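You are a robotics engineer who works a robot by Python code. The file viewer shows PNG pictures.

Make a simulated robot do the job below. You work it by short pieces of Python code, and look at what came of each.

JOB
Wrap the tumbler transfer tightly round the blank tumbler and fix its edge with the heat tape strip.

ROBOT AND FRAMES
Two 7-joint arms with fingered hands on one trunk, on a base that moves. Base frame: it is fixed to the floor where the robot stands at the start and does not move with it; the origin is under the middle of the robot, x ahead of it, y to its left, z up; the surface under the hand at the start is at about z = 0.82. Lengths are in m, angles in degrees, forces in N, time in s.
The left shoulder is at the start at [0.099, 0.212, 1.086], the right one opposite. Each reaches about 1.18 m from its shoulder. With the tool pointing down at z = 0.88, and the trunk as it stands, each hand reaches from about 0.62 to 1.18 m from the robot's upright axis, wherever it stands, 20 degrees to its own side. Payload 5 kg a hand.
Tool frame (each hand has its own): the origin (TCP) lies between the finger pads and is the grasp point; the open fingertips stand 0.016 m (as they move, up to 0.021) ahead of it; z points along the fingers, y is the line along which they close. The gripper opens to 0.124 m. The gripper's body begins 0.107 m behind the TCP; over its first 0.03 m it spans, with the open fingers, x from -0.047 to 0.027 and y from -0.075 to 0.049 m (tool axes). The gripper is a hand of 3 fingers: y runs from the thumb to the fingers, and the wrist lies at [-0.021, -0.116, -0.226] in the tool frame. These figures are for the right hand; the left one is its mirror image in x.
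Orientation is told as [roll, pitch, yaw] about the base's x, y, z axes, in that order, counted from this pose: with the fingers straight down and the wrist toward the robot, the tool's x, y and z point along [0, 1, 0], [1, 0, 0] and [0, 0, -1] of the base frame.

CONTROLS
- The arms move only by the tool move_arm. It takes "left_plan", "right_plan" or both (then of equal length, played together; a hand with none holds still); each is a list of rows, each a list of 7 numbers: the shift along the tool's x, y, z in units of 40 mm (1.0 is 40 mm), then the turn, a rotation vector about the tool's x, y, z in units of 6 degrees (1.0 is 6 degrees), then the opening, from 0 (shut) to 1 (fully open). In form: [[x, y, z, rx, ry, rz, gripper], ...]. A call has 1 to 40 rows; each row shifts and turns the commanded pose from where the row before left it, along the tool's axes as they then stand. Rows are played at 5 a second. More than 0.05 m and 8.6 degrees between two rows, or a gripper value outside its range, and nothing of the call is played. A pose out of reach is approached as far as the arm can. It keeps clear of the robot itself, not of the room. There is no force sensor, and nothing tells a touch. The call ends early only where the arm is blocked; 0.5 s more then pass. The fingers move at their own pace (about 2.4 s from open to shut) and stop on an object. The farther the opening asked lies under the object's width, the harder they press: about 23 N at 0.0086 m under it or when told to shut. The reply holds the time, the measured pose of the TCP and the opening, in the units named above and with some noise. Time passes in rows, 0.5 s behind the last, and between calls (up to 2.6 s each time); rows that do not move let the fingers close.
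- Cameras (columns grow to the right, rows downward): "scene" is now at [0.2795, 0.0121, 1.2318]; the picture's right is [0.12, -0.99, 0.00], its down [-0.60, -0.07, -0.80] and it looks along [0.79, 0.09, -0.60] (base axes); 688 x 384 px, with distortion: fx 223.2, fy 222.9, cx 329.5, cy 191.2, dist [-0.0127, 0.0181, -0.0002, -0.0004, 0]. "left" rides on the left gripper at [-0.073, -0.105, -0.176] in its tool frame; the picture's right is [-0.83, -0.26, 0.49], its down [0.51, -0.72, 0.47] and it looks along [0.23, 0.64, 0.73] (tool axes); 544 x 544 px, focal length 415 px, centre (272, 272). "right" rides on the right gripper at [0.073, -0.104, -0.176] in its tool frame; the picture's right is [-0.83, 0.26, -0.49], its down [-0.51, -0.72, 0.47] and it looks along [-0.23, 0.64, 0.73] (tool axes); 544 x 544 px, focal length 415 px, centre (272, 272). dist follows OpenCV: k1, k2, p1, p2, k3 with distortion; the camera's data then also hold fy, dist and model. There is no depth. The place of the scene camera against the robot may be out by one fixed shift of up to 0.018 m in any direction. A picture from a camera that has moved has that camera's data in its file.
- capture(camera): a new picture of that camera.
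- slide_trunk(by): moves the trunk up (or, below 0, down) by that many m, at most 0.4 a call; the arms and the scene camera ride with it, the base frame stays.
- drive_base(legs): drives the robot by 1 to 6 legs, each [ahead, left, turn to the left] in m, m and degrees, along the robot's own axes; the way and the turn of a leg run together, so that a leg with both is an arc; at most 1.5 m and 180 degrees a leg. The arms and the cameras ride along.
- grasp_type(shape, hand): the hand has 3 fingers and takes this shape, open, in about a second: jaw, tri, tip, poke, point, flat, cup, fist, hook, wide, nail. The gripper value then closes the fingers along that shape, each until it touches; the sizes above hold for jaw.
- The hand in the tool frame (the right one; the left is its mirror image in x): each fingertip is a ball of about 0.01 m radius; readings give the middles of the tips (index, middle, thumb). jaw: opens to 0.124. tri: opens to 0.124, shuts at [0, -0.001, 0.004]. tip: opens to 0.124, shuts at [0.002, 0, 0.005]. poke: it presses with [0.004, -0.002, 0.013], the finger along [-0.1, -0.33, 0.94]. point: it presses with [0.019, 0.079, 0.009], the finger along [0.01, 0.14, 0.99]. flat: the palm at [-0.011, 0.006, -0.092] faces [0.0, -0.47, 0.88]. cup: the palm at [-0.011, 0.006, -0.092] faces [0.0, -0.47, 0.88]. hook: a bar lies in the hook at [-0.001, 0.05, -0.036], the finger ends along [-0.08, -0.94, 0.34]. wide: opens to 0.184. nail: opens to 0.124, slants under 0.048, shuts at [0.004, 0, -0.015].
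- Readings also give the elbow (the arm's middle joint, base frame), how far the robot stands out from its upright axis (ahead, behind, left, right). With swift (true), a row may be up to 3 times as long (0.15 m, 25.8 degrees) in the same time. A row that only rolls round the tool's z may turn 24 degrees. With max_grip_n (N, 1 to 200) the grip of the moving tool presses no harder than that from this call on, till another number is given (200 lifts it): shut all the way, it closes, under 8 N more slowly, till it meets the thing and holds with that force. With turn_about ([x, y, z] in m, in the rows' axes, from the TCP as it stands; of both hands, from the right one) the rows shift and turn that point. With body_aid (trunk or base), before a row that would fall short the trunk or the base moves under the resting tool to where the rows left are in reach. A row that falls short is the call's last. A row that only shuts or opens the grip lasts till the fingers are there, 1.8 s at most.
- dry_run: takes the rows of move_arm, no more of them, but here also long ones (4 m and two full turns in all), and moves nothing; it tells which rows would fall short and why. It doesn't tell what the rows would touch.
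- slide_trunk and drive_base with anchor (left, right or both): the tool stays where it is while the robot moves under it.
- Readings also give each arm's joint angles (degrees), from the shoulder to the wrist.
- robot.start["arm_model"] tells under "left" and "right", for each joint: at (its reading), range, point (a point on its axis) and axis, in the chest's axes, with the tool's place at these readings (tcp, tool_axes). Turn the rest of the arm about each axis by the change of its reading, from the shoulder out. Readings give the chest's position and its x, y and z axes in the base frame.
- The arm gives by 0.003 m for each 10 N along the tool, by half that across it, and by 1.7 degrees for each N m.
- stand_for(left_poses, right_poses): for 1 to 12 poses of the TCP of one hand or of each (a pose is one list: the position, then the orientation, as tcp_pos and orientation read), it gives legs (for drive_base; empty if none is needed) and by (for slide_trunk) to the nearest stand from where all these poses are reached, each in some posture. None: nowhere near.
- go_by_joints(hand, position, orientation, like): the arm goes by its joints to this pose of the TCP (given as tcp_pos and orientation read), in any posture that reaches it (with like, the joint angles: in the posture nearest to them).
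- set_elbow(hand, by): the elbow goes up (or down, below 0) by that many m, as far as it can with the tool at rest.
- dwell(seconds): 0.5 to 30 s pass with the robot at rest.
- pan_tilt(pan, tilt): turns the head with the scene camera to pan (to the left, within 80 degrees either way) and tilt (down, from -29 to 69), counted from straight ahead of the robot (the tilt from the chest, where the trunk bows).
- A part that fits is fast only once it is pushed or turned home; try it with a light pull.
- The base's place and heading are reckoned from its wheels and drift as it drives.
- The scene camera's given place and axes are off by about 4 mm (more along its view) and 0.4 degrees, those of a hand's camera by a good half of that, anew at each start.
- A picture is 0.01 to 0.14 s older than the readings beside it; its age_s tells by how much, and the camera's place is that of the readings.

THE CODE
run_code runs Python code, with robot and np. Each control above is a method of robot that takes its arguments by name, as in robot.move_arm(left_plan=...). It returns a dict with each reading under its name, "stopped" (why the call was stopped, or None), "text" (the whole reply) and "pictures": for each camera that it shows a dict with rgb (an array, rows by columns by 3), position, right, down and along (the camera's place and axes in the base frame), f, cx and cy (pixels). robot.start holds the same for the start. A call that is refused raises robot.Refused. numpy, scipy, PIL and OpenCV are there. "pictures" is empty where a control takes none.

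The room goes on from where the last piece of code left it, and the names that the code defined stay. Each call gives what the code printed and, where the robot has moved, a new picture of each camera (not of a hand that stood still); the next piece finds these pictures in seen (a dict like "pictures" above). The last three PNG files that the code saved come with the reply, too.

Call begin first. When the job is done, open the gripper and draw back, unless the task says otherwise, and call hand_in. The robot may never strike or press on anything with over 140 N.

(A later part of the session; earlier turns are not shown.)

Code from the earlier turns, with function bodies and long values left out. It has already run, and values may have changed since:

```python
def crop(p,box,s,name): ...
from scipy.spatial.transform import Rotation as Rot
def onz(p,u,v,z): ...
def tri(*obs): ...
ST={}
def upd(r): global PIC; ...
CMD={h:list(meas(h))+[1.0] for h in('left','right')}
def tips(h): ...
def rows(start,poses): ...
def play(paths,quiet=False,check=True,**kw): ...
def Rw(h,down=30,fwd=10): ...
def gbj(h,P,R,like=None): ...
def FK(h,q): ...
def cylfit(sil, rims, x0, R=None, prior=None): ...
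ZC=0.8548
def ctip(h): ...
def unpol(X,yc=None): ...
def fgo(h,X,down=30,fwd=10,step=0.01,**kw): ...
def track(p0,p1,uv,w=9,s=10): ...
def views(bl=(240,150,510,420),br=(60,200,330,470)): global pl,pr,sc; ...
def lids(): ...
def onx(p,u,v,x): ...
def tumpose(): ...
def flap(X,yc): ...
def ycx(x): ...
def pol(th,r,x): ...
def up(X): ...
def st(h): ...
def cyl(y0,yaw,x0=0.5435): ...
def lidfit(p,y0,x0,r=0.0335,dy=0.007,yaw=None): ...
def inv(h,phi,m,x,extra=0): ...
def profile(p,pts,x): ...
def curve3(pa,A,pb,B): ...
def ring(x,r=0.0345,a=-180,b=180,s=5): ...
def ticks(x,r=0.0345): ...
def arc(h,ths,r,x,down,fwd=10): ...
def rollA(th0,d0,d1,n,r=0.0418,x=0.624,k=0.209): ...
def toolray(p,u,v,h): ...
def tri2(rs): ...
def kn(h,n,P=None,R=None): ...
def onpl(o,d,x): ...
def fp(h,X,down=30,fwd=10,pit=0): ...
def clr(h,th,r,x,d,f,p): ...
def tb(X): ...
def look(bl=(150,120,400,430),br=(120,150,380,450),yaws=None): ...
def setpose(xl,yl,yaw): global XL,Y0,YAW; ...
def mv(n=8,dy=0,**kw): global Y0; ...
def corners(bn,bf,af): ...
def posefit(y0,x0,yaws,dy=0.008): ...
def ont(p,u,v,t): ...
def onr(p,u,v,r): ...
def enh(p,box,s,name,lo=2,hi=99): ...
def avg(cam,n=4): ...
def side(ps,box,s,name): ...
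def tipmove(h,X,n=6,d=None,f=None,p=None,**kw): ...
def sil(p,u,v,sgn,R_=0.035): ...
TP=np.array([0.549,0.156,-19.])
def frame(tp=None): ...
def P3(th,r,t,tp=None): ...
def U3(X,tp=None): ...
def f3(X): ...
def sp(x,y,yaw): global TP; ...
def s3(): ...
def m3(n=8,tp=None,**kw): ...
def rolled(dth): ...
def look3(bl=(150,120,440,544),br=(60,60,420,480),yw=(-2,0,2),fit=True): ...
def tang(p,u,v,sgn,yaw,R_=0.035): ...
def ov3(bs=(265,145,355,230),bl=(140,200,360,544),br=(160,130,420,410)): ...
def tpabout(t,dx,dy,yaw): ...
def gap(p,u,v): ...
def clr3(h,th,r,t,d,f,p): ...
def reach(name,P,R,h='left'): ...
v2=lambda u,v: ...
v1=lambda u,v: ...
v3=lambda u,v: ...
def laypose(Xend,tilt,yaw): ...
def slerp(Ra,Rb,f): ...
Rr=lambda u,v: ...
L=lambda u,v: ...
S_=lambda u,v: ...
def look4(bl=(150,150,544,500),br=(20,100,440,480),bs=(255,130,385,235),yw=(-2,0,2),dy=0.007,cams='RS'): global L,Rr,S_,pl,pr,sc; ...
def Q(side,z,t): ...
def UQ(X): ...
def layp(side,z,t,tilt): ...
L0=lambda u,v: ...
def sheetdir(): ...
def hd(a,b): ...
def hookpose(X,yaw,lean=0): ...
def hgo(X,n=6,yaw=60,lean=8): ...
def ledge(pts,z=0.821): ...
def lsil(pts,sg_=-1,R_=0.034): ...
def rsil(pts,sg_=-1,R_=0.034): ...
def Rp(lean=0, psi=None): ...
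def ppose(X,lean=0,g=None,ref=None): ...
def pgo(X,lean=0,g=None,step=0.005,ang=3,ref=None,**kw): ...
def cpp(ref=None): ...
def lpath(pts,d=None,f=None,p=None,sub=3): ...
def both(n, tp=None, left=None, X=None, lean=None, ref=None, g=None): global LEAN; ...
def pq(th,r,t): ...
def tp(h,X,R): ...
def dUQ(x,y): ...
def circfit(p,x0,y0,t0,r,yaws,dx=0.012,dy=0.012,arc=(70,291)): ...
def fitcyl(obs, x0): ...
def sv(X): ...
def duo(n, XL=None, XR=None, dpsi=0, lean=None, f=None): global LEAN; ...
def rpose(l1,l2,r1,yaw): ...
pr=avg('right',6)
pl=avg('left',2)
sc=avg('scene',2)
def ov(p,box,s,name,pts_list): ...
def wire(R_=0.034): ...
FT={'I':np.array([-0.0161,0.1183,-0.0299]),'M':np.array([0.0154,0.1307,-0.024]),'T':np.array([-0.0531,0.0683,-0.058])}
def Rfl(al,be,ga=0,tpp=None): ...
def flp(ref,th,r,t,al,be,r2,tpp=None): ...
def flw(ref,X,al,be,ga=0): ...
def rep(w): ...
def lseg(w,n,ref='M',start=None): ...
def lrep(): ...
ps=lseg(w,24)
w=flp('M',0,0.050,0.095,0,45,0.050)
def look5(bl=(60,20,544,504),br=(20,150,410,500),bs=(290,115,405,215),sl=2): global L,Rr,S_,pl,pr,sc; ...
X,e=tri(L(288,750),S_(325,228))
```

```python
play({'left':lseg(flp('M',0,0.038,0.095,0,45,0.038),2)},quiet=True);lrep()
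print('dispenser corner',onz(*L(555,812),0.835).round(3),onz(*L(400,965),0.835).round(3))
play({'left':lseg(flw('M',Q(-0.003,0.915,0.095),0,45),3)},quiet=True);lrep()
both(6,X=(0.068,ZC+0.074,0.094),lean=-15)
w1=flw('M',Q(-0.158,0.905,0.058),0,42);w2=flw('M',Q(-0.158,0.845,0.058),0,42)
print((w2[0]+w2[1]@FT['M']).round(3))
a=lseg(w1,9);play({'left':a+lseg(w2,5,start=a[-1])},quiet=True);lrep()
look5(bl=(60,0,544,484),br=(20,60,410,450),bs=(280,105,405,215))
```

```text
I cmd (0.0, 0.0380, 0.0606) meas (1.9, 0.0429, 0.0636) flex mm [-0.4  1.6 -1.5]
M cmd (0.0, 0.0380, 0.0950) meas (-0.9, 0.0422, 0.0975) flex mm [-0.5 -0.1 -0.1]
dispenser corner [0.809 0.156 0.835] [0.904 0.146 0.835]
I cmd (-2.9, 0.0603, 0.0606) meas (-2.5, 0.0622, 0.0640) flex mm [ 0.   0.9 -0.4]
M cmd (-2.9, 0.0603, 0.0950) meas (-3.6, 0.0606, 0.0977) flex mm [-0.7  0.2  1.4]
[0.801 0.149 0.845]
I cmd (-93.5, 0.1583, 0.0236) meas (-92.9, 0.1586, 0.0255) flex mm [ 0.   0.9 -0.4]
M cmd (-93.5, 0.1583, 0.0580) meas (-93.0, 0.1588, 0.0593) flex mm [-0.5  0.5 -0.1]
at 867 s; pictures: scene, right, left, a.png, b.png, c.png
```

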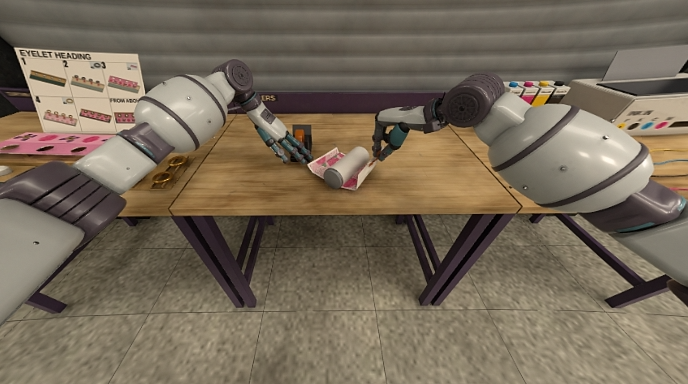

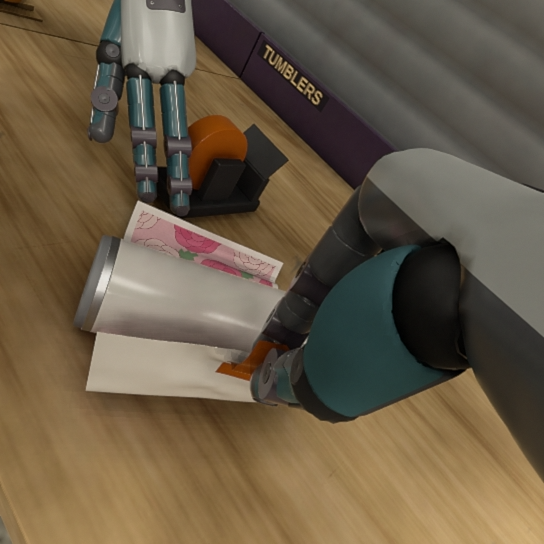

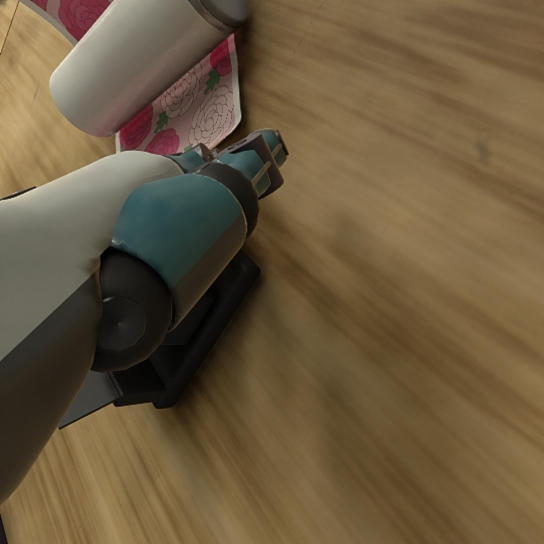

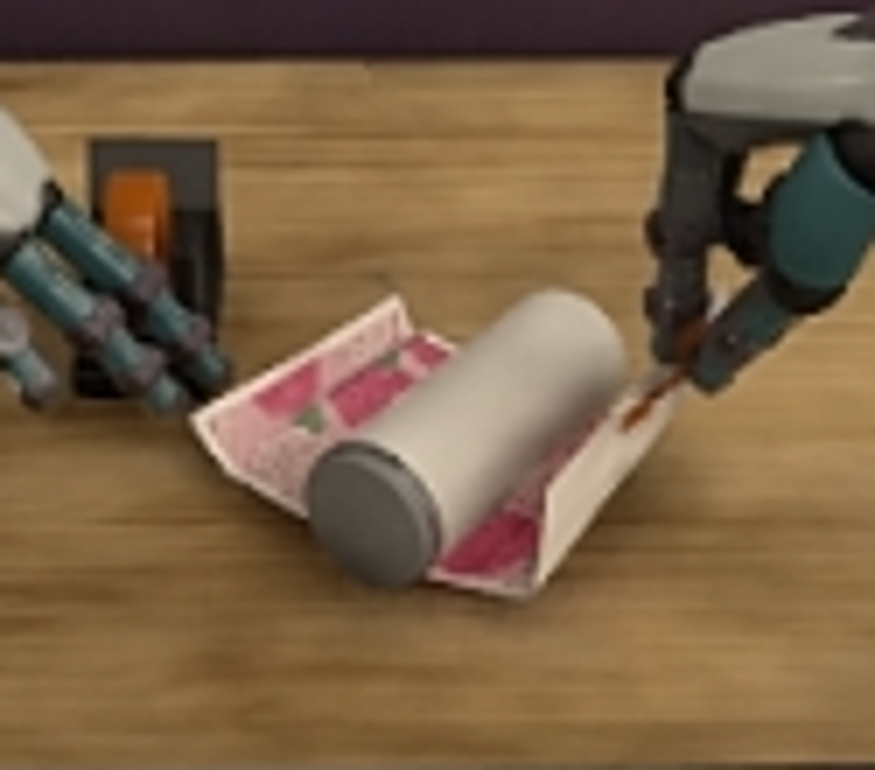

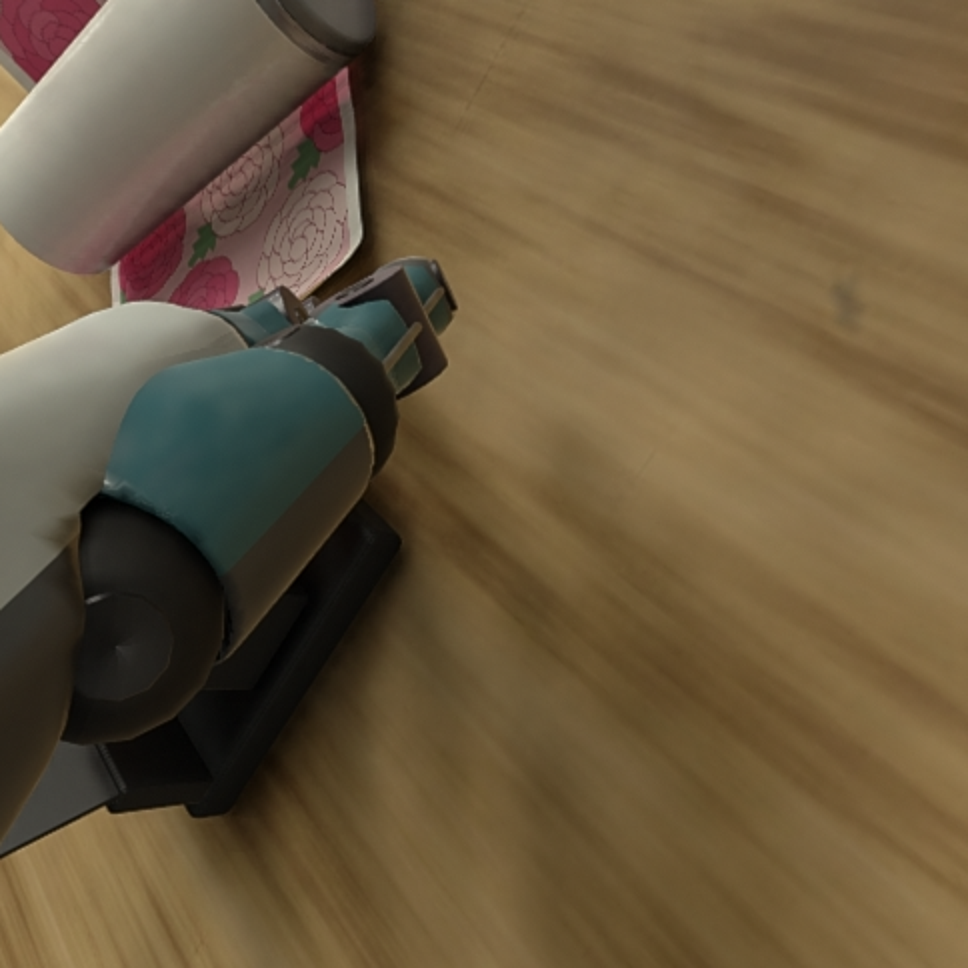

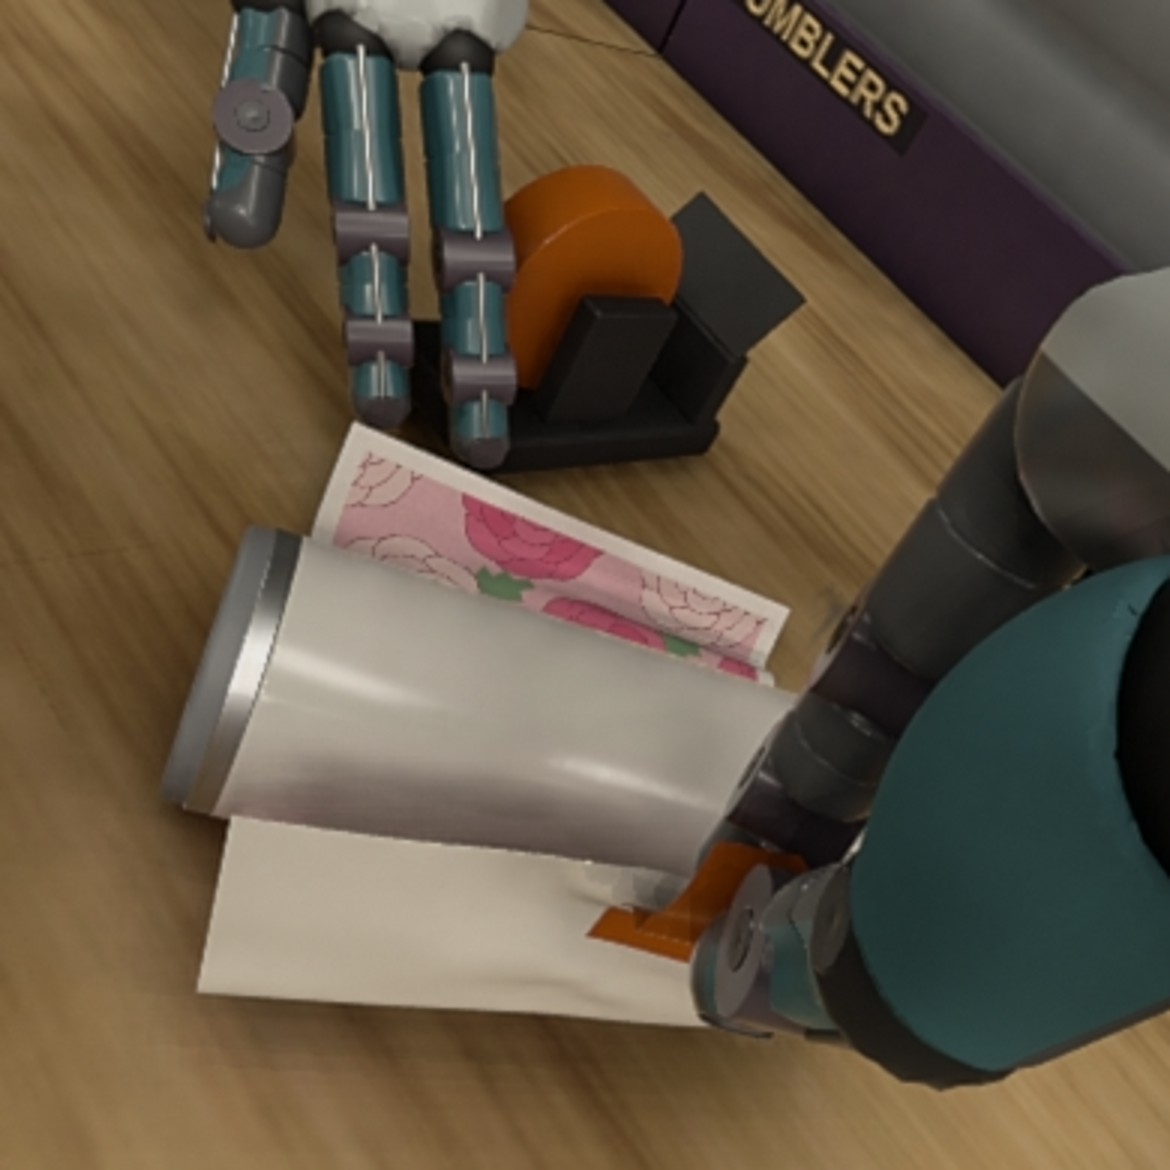

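```python
print(rsil([(305,538),(790,692)]),rsil([(222,816),(232,818)],1))
print('S',circfit(sc,TP[0]+0.012,TP[1]+0.016,0,0.032,[-37],dx=0.014,dy=0.014,arc=(60,300)))
upd(robot.dwell(seconds=1.0))
look5(bl=(60,0,544,484),br=(20,60,410,450),bs=(280,105,405,215))
print('S',circfit(sc,TP[0]+0.012,TP[1]+0.016,0,0.032,[-37],dx=0.014,dy=0.014,arc=(60,300)))
```

```text
(-38.0, '(side -0.0204 z 0.8548 t 0.0115)', '(side -0.0196 z 0.8548 t 0.1446)') (-35.8, '(side -0.0209 z 0.8548 t 0.0129)', '(side -0.0210 z 0.8548 t 0.0151)')
S (np.float64(0.072), np.float64(0.6724), np.float64(0.0761), -37)
S (np.float64(0.072), np.float64(0.6712), np.float64(0.0761), -37)
at 868 s; pictures: scene, a.png, b.png, c.png
```

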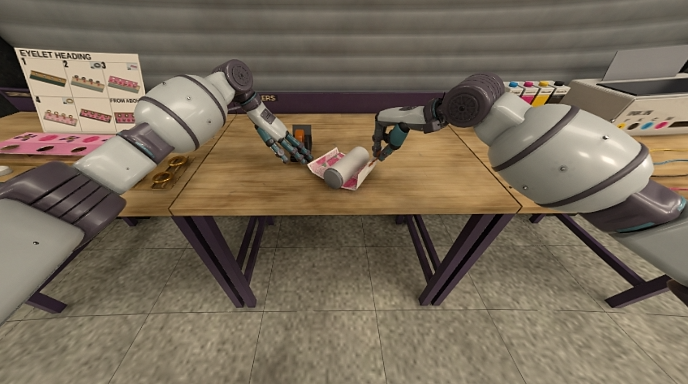

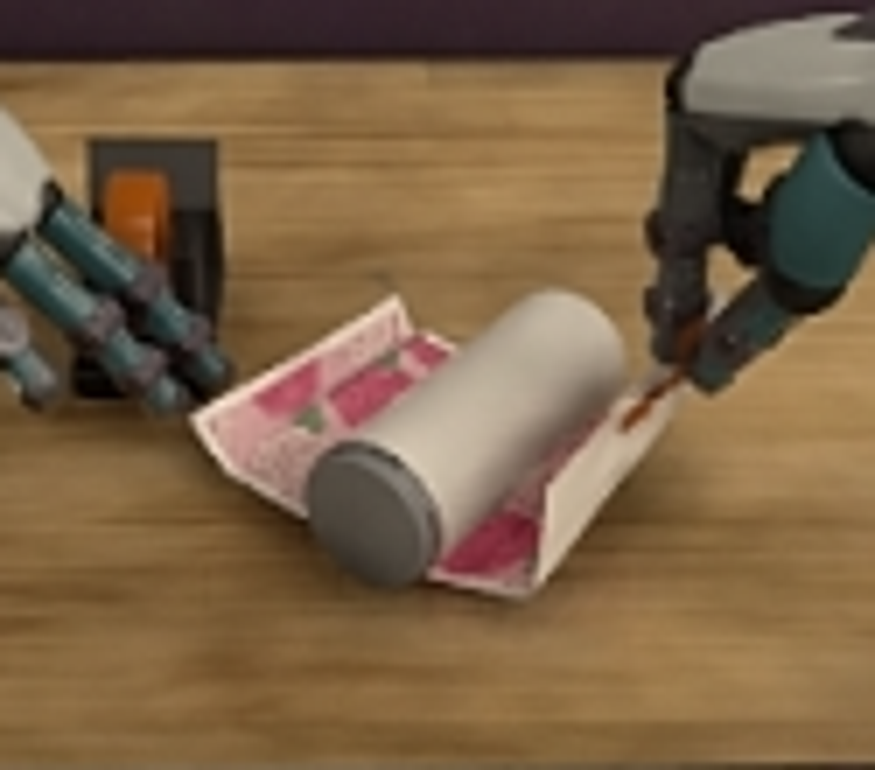

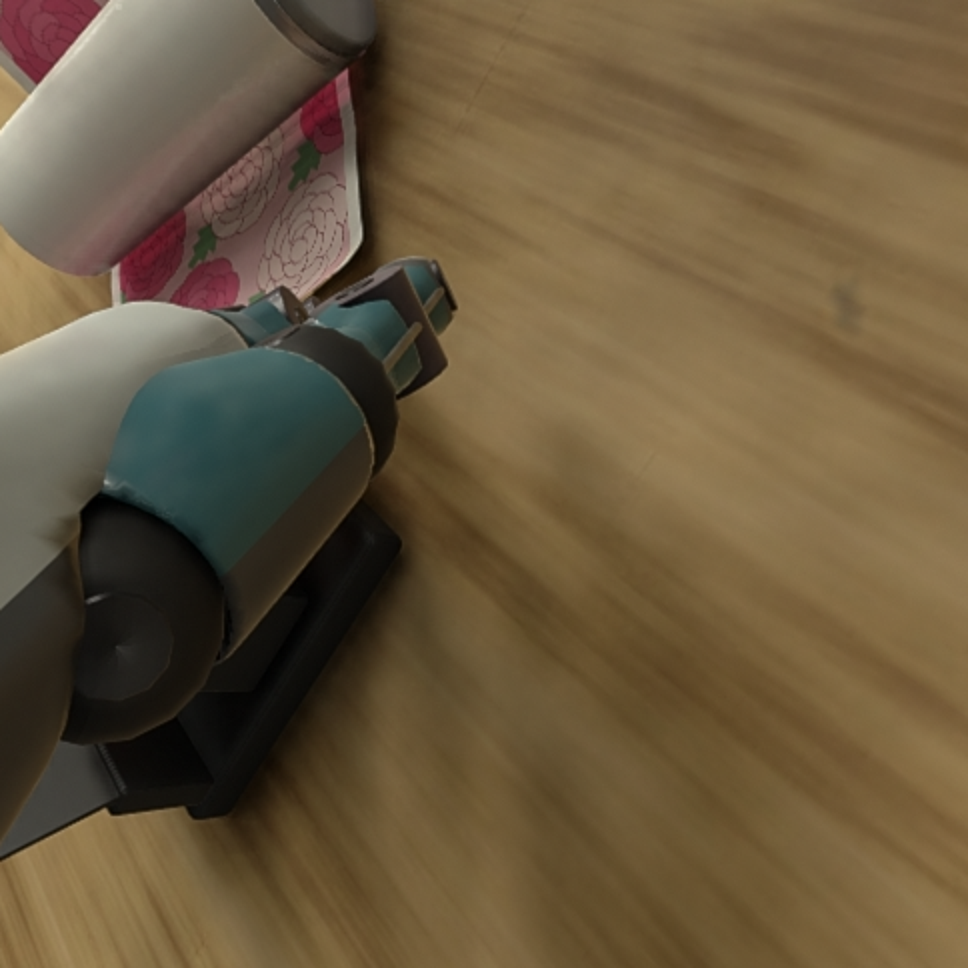

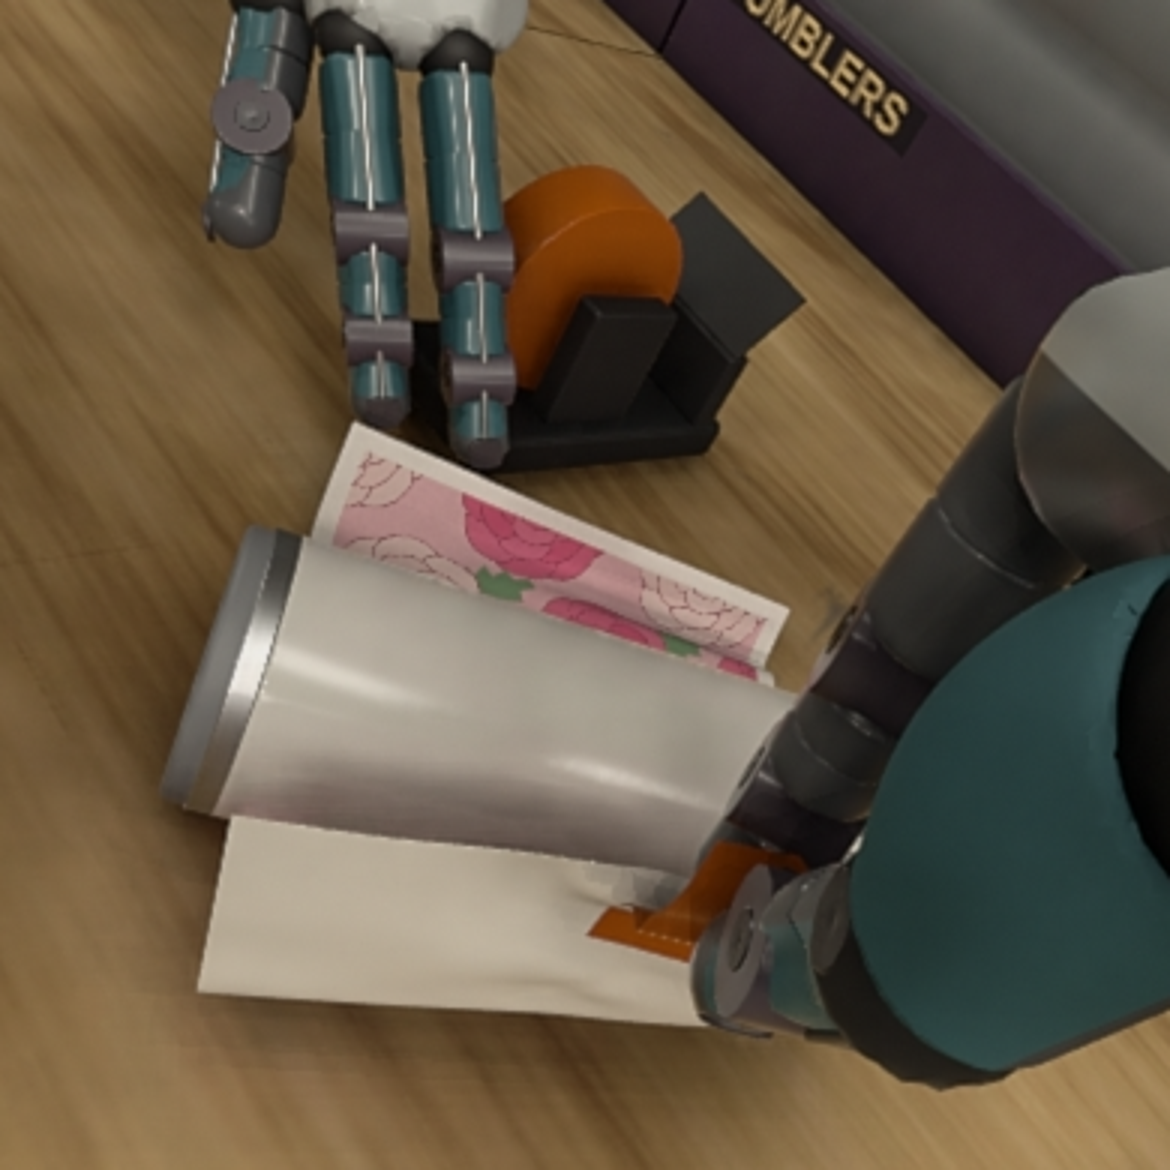

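```python
sp(0.6707,0.0753,-37.7);EA=23.5
def lchain(ws,n=3,ref='M'):
    out=[];st=None
    for i,w in enumerate(ws):
        out+=lseg(w,n[i] if np.ndim(n) else n,ref,st);st=out[-1]
    return out
ws=[flw('M',Q(-0.1365,0.845,0.050),-3,42),flw('M',Q(-0.1265,0.8308,0.052),-5,42),flw('M',Q(-0.113,0.8308,0.062),-5,42),flw('M',Q(-0.095,0.8325,0.075),-5,42)]
for w in ws: print((w[0]+w[1]@FT['M']).round(3))
play({'left':lchain(ws,[2,3,4,4])},quiet=True);lrep()
look5(bl=(60,0,544,484),br=(20,60,410,450),bs=(280,105,405,215))
```

```text
[0.794 0.153 0.845]
[0.789 0.144 0.831]
[0.789 0.127 0.831]
[0.788 0.105 0.832]
I cmd (-102.8, 0.1005, 0.0408) meas (-100.5, 0.1009, 0.0439) flex mm [ 0.   0.9 -0.4]
M cmd (-103.2, 0.0976, 0.0750) meas (-100.9, 0.0986, 0.0776) flex mm [-0.5  0.5 -0.1]
at 871 s; pictures: scene, left, a.png, b.png, c.png
```

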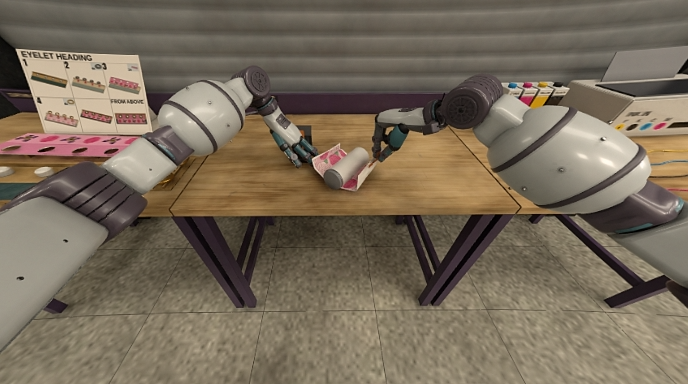

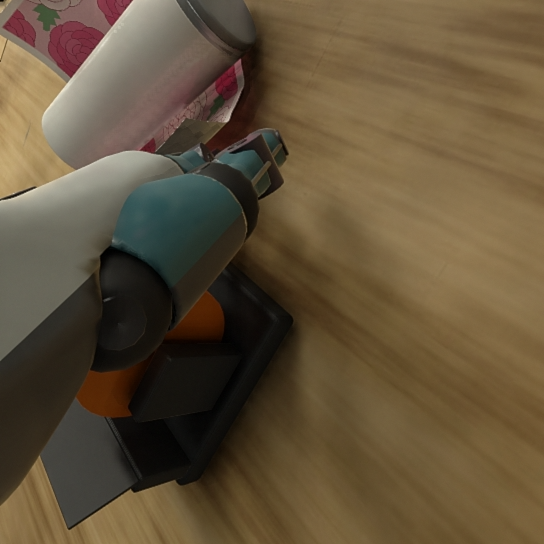

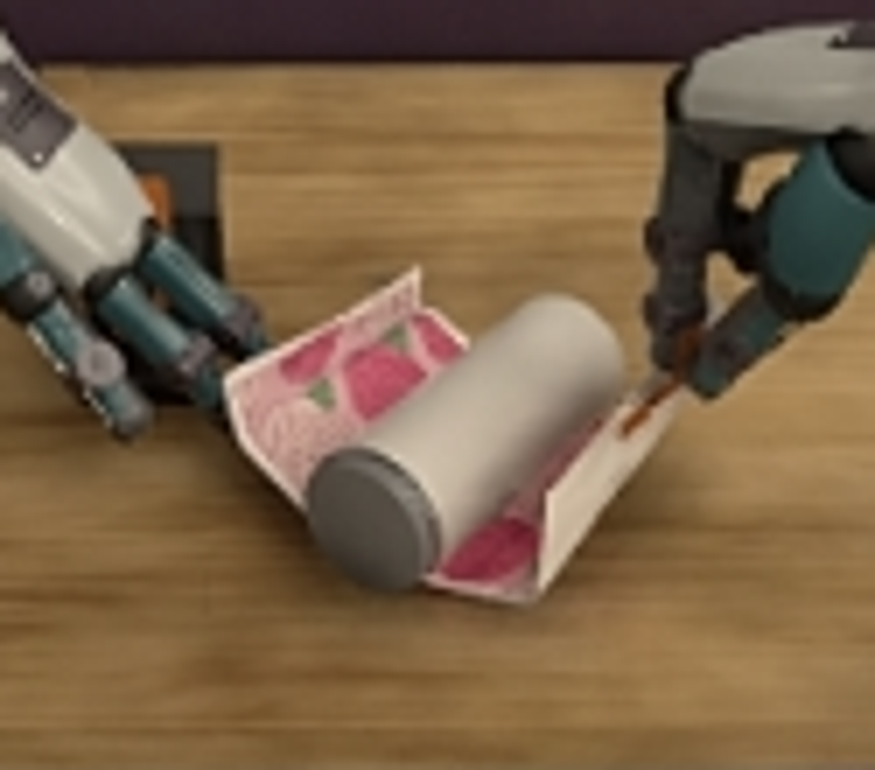

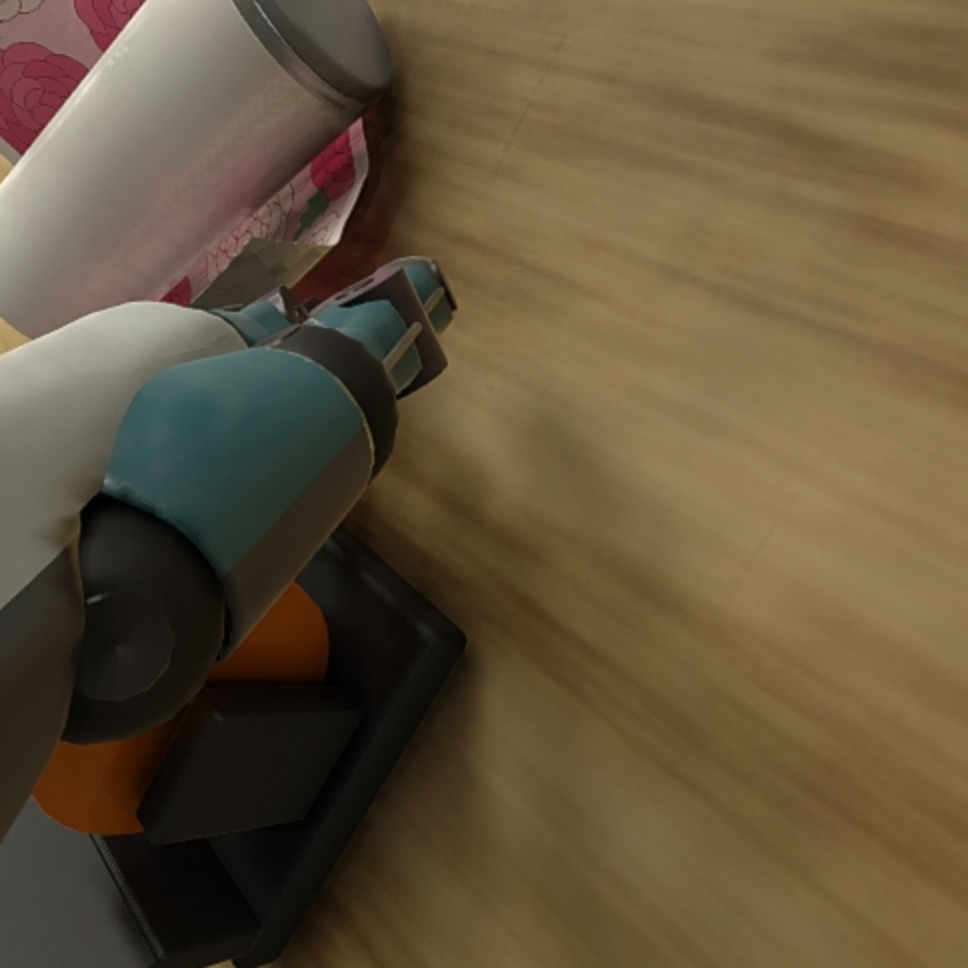

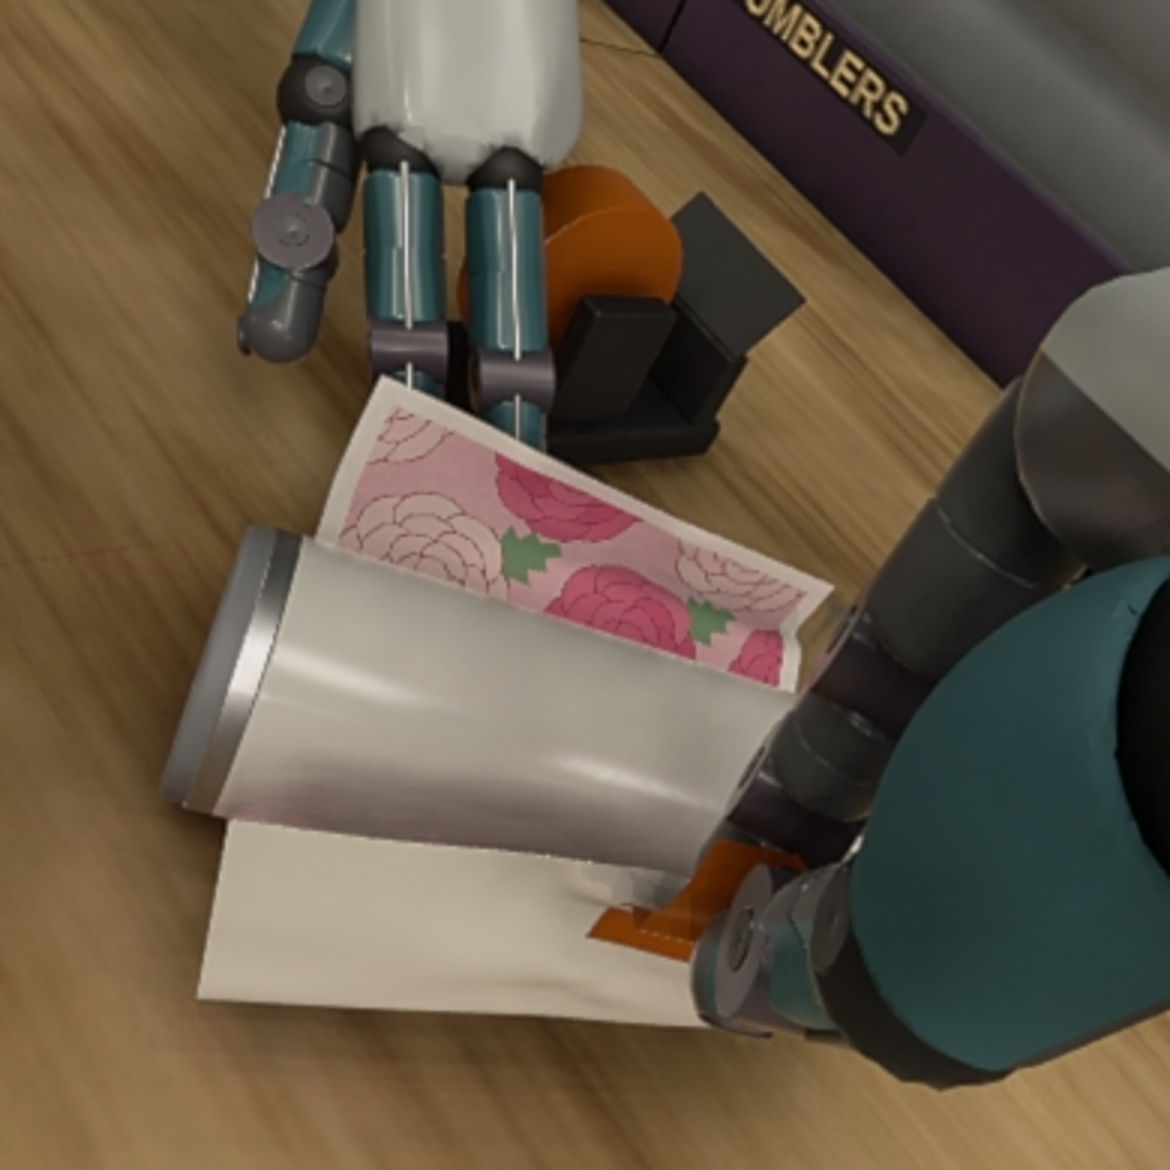

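```python
ws=[flw('M',Q(-0.072,0.838,0.086),-5,43),flw('M',Q(-0.051,0.847,0.092),-3,45),flw('M',P3(-85,0.0465,0.093),0,45),flw('M',P3(-70,0.046,0.093),0,46),flw('M',P3(-55,0.046,0.093),0,47)]
play({'left':lchain(ws,[5,5,3,3,3])},quiet=True);lrep()
look5(bl=(60,0,544,484),br=(20,100,410,450),bs=(280,105,405,215))
```

```text
I cmd (-55.0, 0.0460, 0.0586) meas (-54.1, 0.0469, 0.0617) flex mm [ 0.   0.9 -0.4]
M cmd (-55.0, 0.0460, 0.0930) meas (-54.6, 0.0471, 0.0955) flex mm [-0.5  0.5 -0.1]
at 875 s; pictures: scene, left, a.png, b.png, c.png
```

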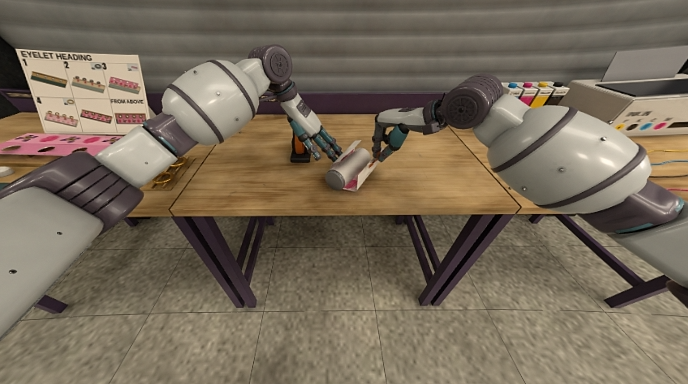

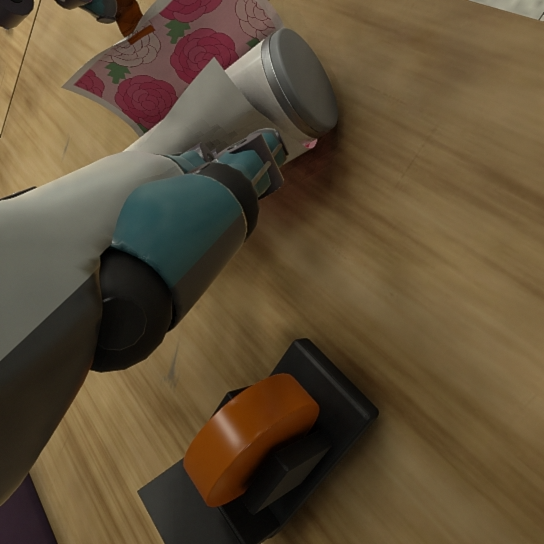

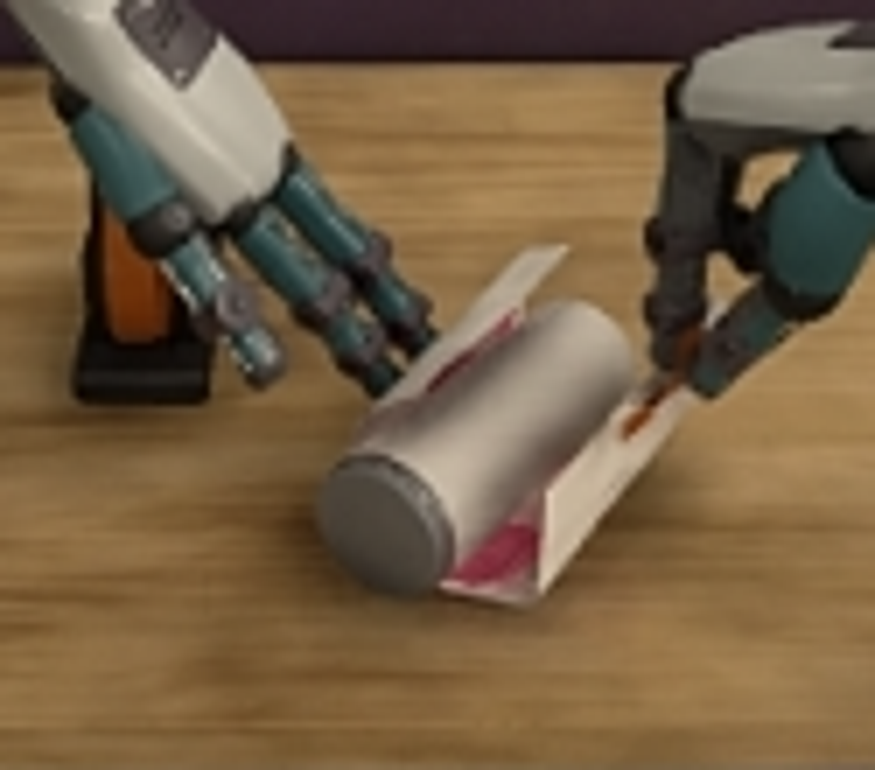

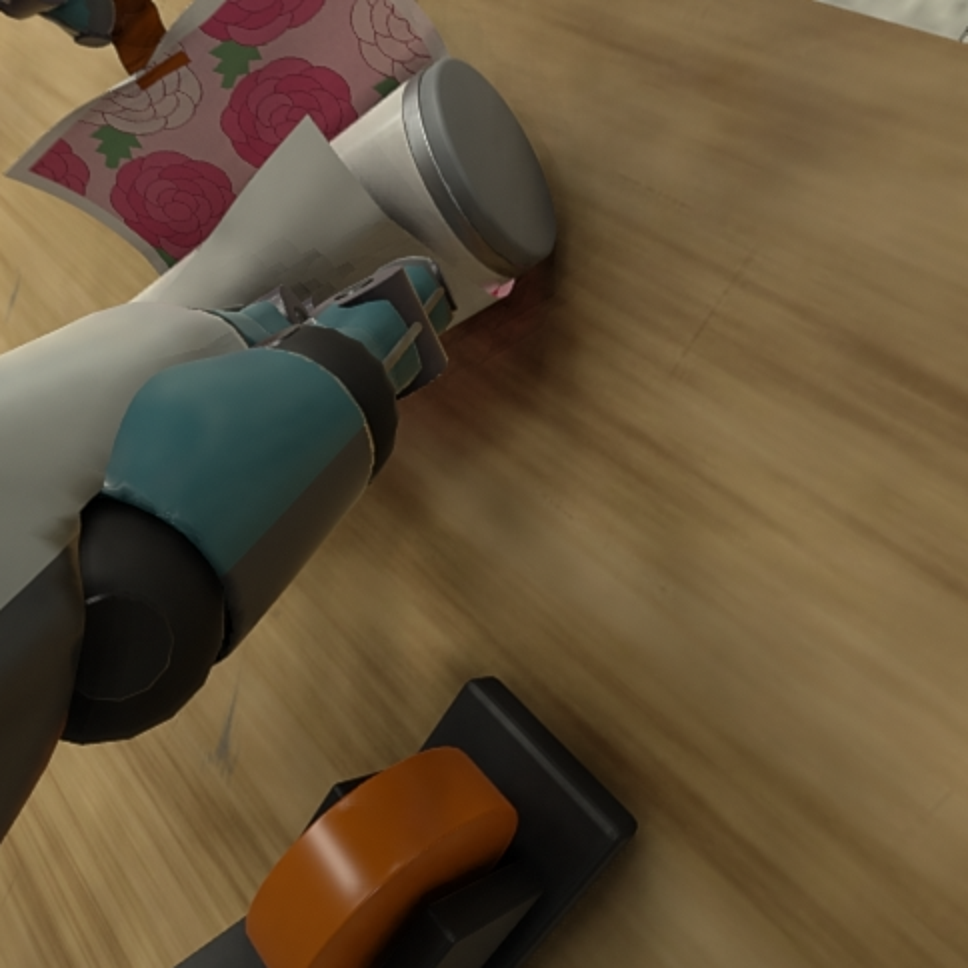

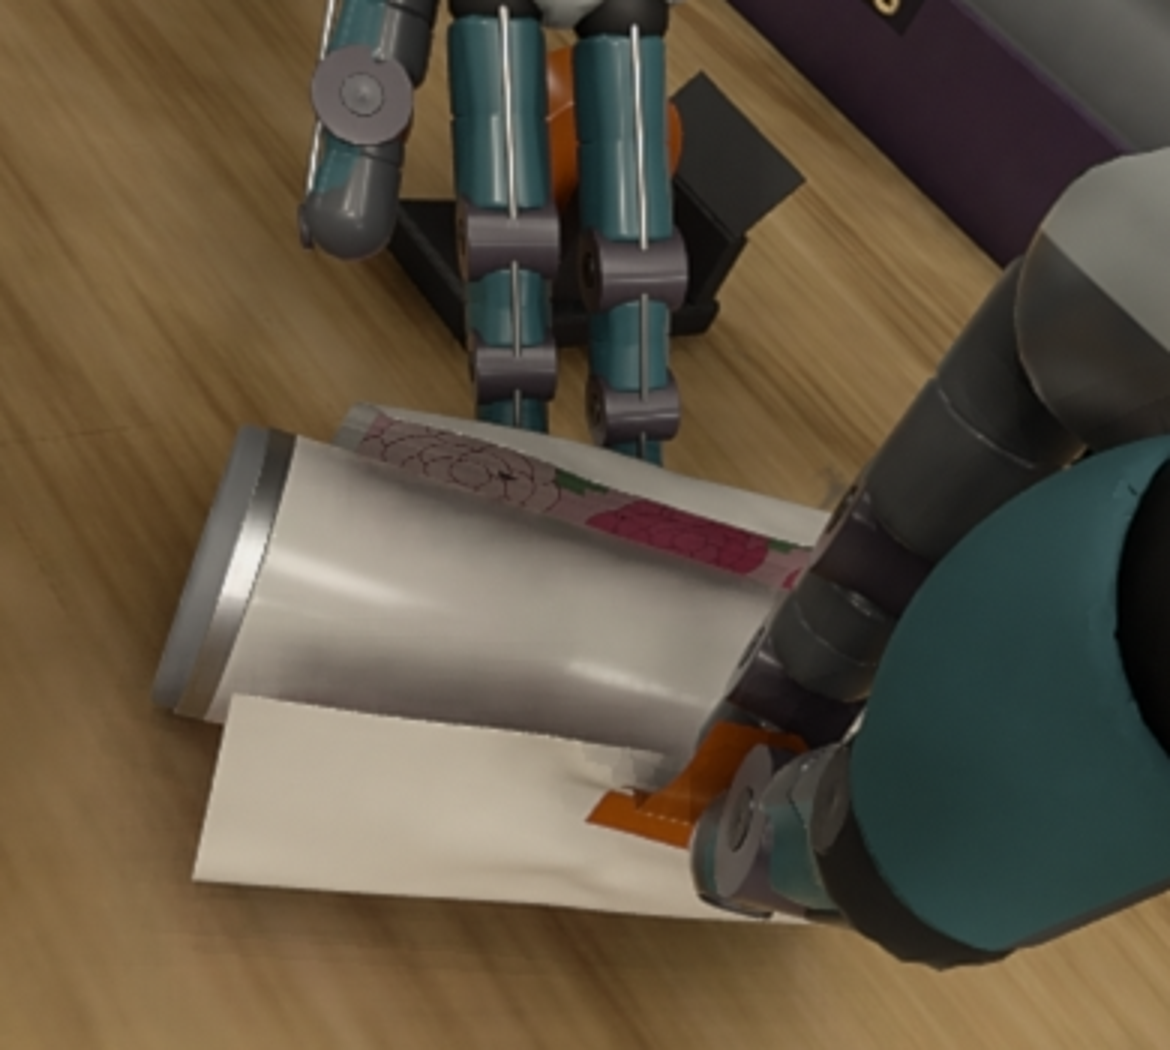

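```python
print(rsil([(296,436),(330,445)]),rsil([(205,720),(220,724)],1))
print(lsil([(333,142),(400,88)],1))
print('S',circfit(sc,TP[0]-0.003,TP[1]-0.004,0,0.032,[-37],dx=0.01,dy=0.01,arc=(60,300)))
for uv in ((355,405),(378,408)):
    X,e=tri(L(308,115),Rr(*uv));print('A near corner',UQ(X),f3(X),e)
X,e=tri(L(308,115),S_(378,402));print('A near corner',UQ(X),f3(X),e)
X,e=tri(L(3,174),S_(700,385));print('B far corner',UQ(X),e)
crop(pr,(110,205,200,275),10,'a.png');crop(pl,(180,20,360,180),5,'b.png')
```

```text
(-34.1, '(side 0.0074 z 0.8548 t 0.0107)', '(side 0.0069 z 0.8548 t 0.0186)') (-41.3, '(side 0.0071 z 0.8548 t 0.0108)', '(side 0.0073 z 0.8548 t 0.0141)')
(142.9, '(side 0.0052 z 0.8548 t 0.0462)', '(side 0.0055 z 0.8548 t 0.0168)')
S (np.float64(0.064), np.float64(0.6745), np.float64(0.0619), -37)
A near corner (side 0.0067 z 0.9149 t 0.0214) (6.3, 0.0605, 0.0214) [0.0039, 0.0039]
A near corner (side 0.0070 z 0.9150 t 0.0239) (6.6, 0.0606, 0.0239) [0.0017, 0.0017]
A near corner (side -0.0015 z 0.9184 t 0.0159) (-1.3, 0.0637, 0.0159) [0.006, 0.006]
B far corner (side 0.0776 z 0.9027 t 0.1591) [0.0231, 0.0231]
at 875 s; pictures: a.png, b.png
```

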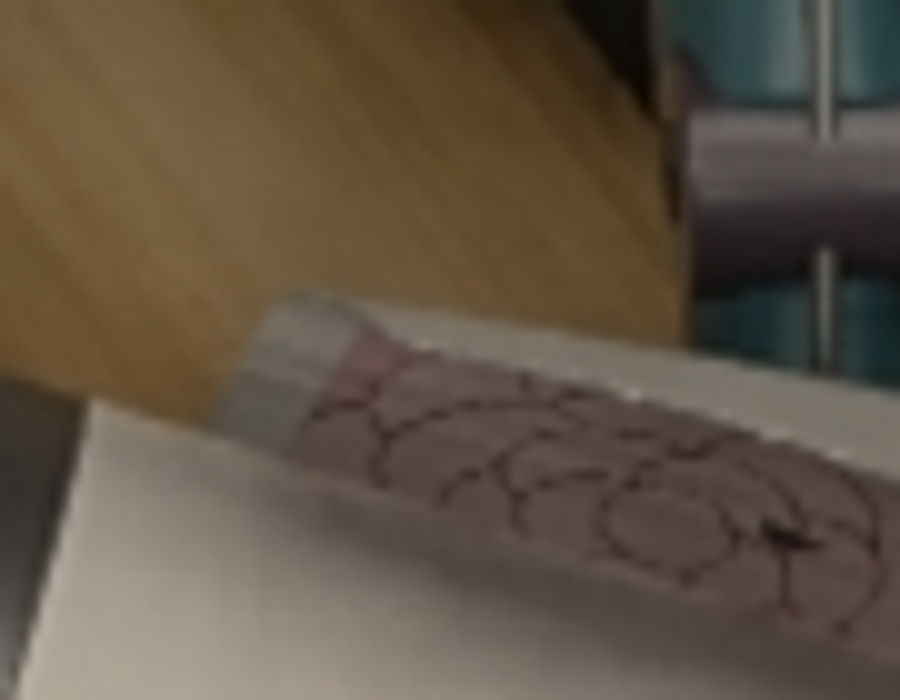

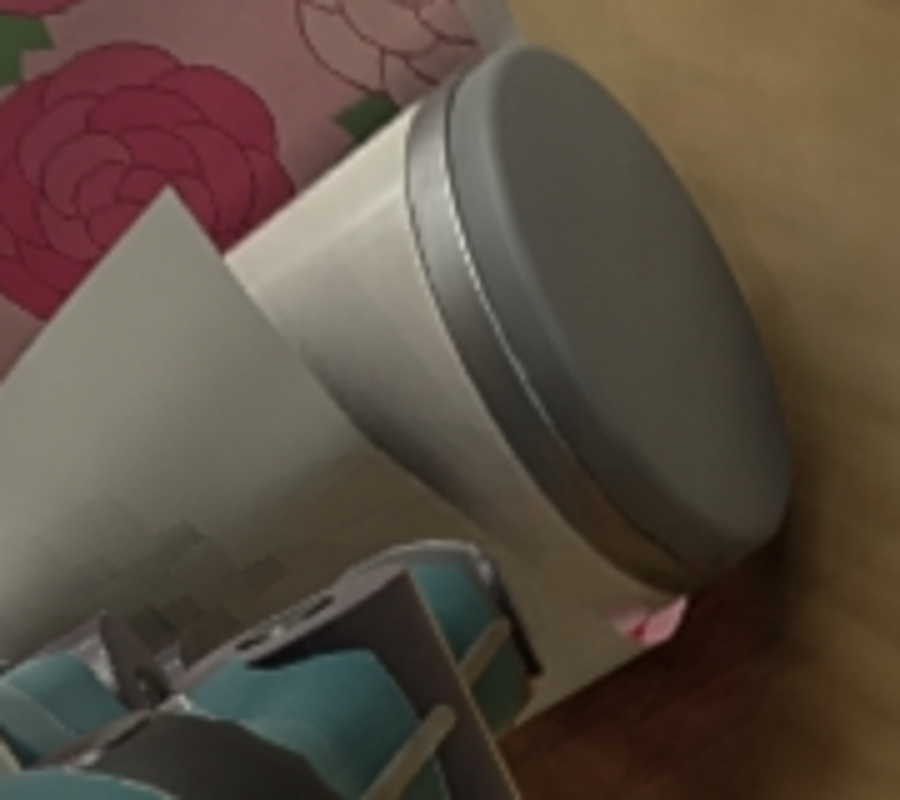

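```python
sp(0.6660,0.0702,-37.7);EA=35
ws=[flw('M',P3(-50,0.048,0.092),0,47),flw('M',P3(-38,0.0465,0.091),0,47),flw('M',P3(-25,0.0455,0.090),0,47)]
play({'left':lchain(ws,[3,3,3])},quiet=True);lrep()
look5(bl=(100,0,400,300),br=(20,100,410,450),bs=(290,115,405,215),sl=3)
```

```text
I cmd (-25.0, 0.0455, 0.0556) meas (-24.4, 0.0477, 0.0578) flex mm [ 0.   0.9 -0.4]
M cmd (-25.0, 0.0455, 0.0900) meas (-25.1, 0.0476, 0.0916) flex mm [-0.5  0.5 -0.1]
at 877 s; pictures: scene, left, a.png, b.png, c.png
```

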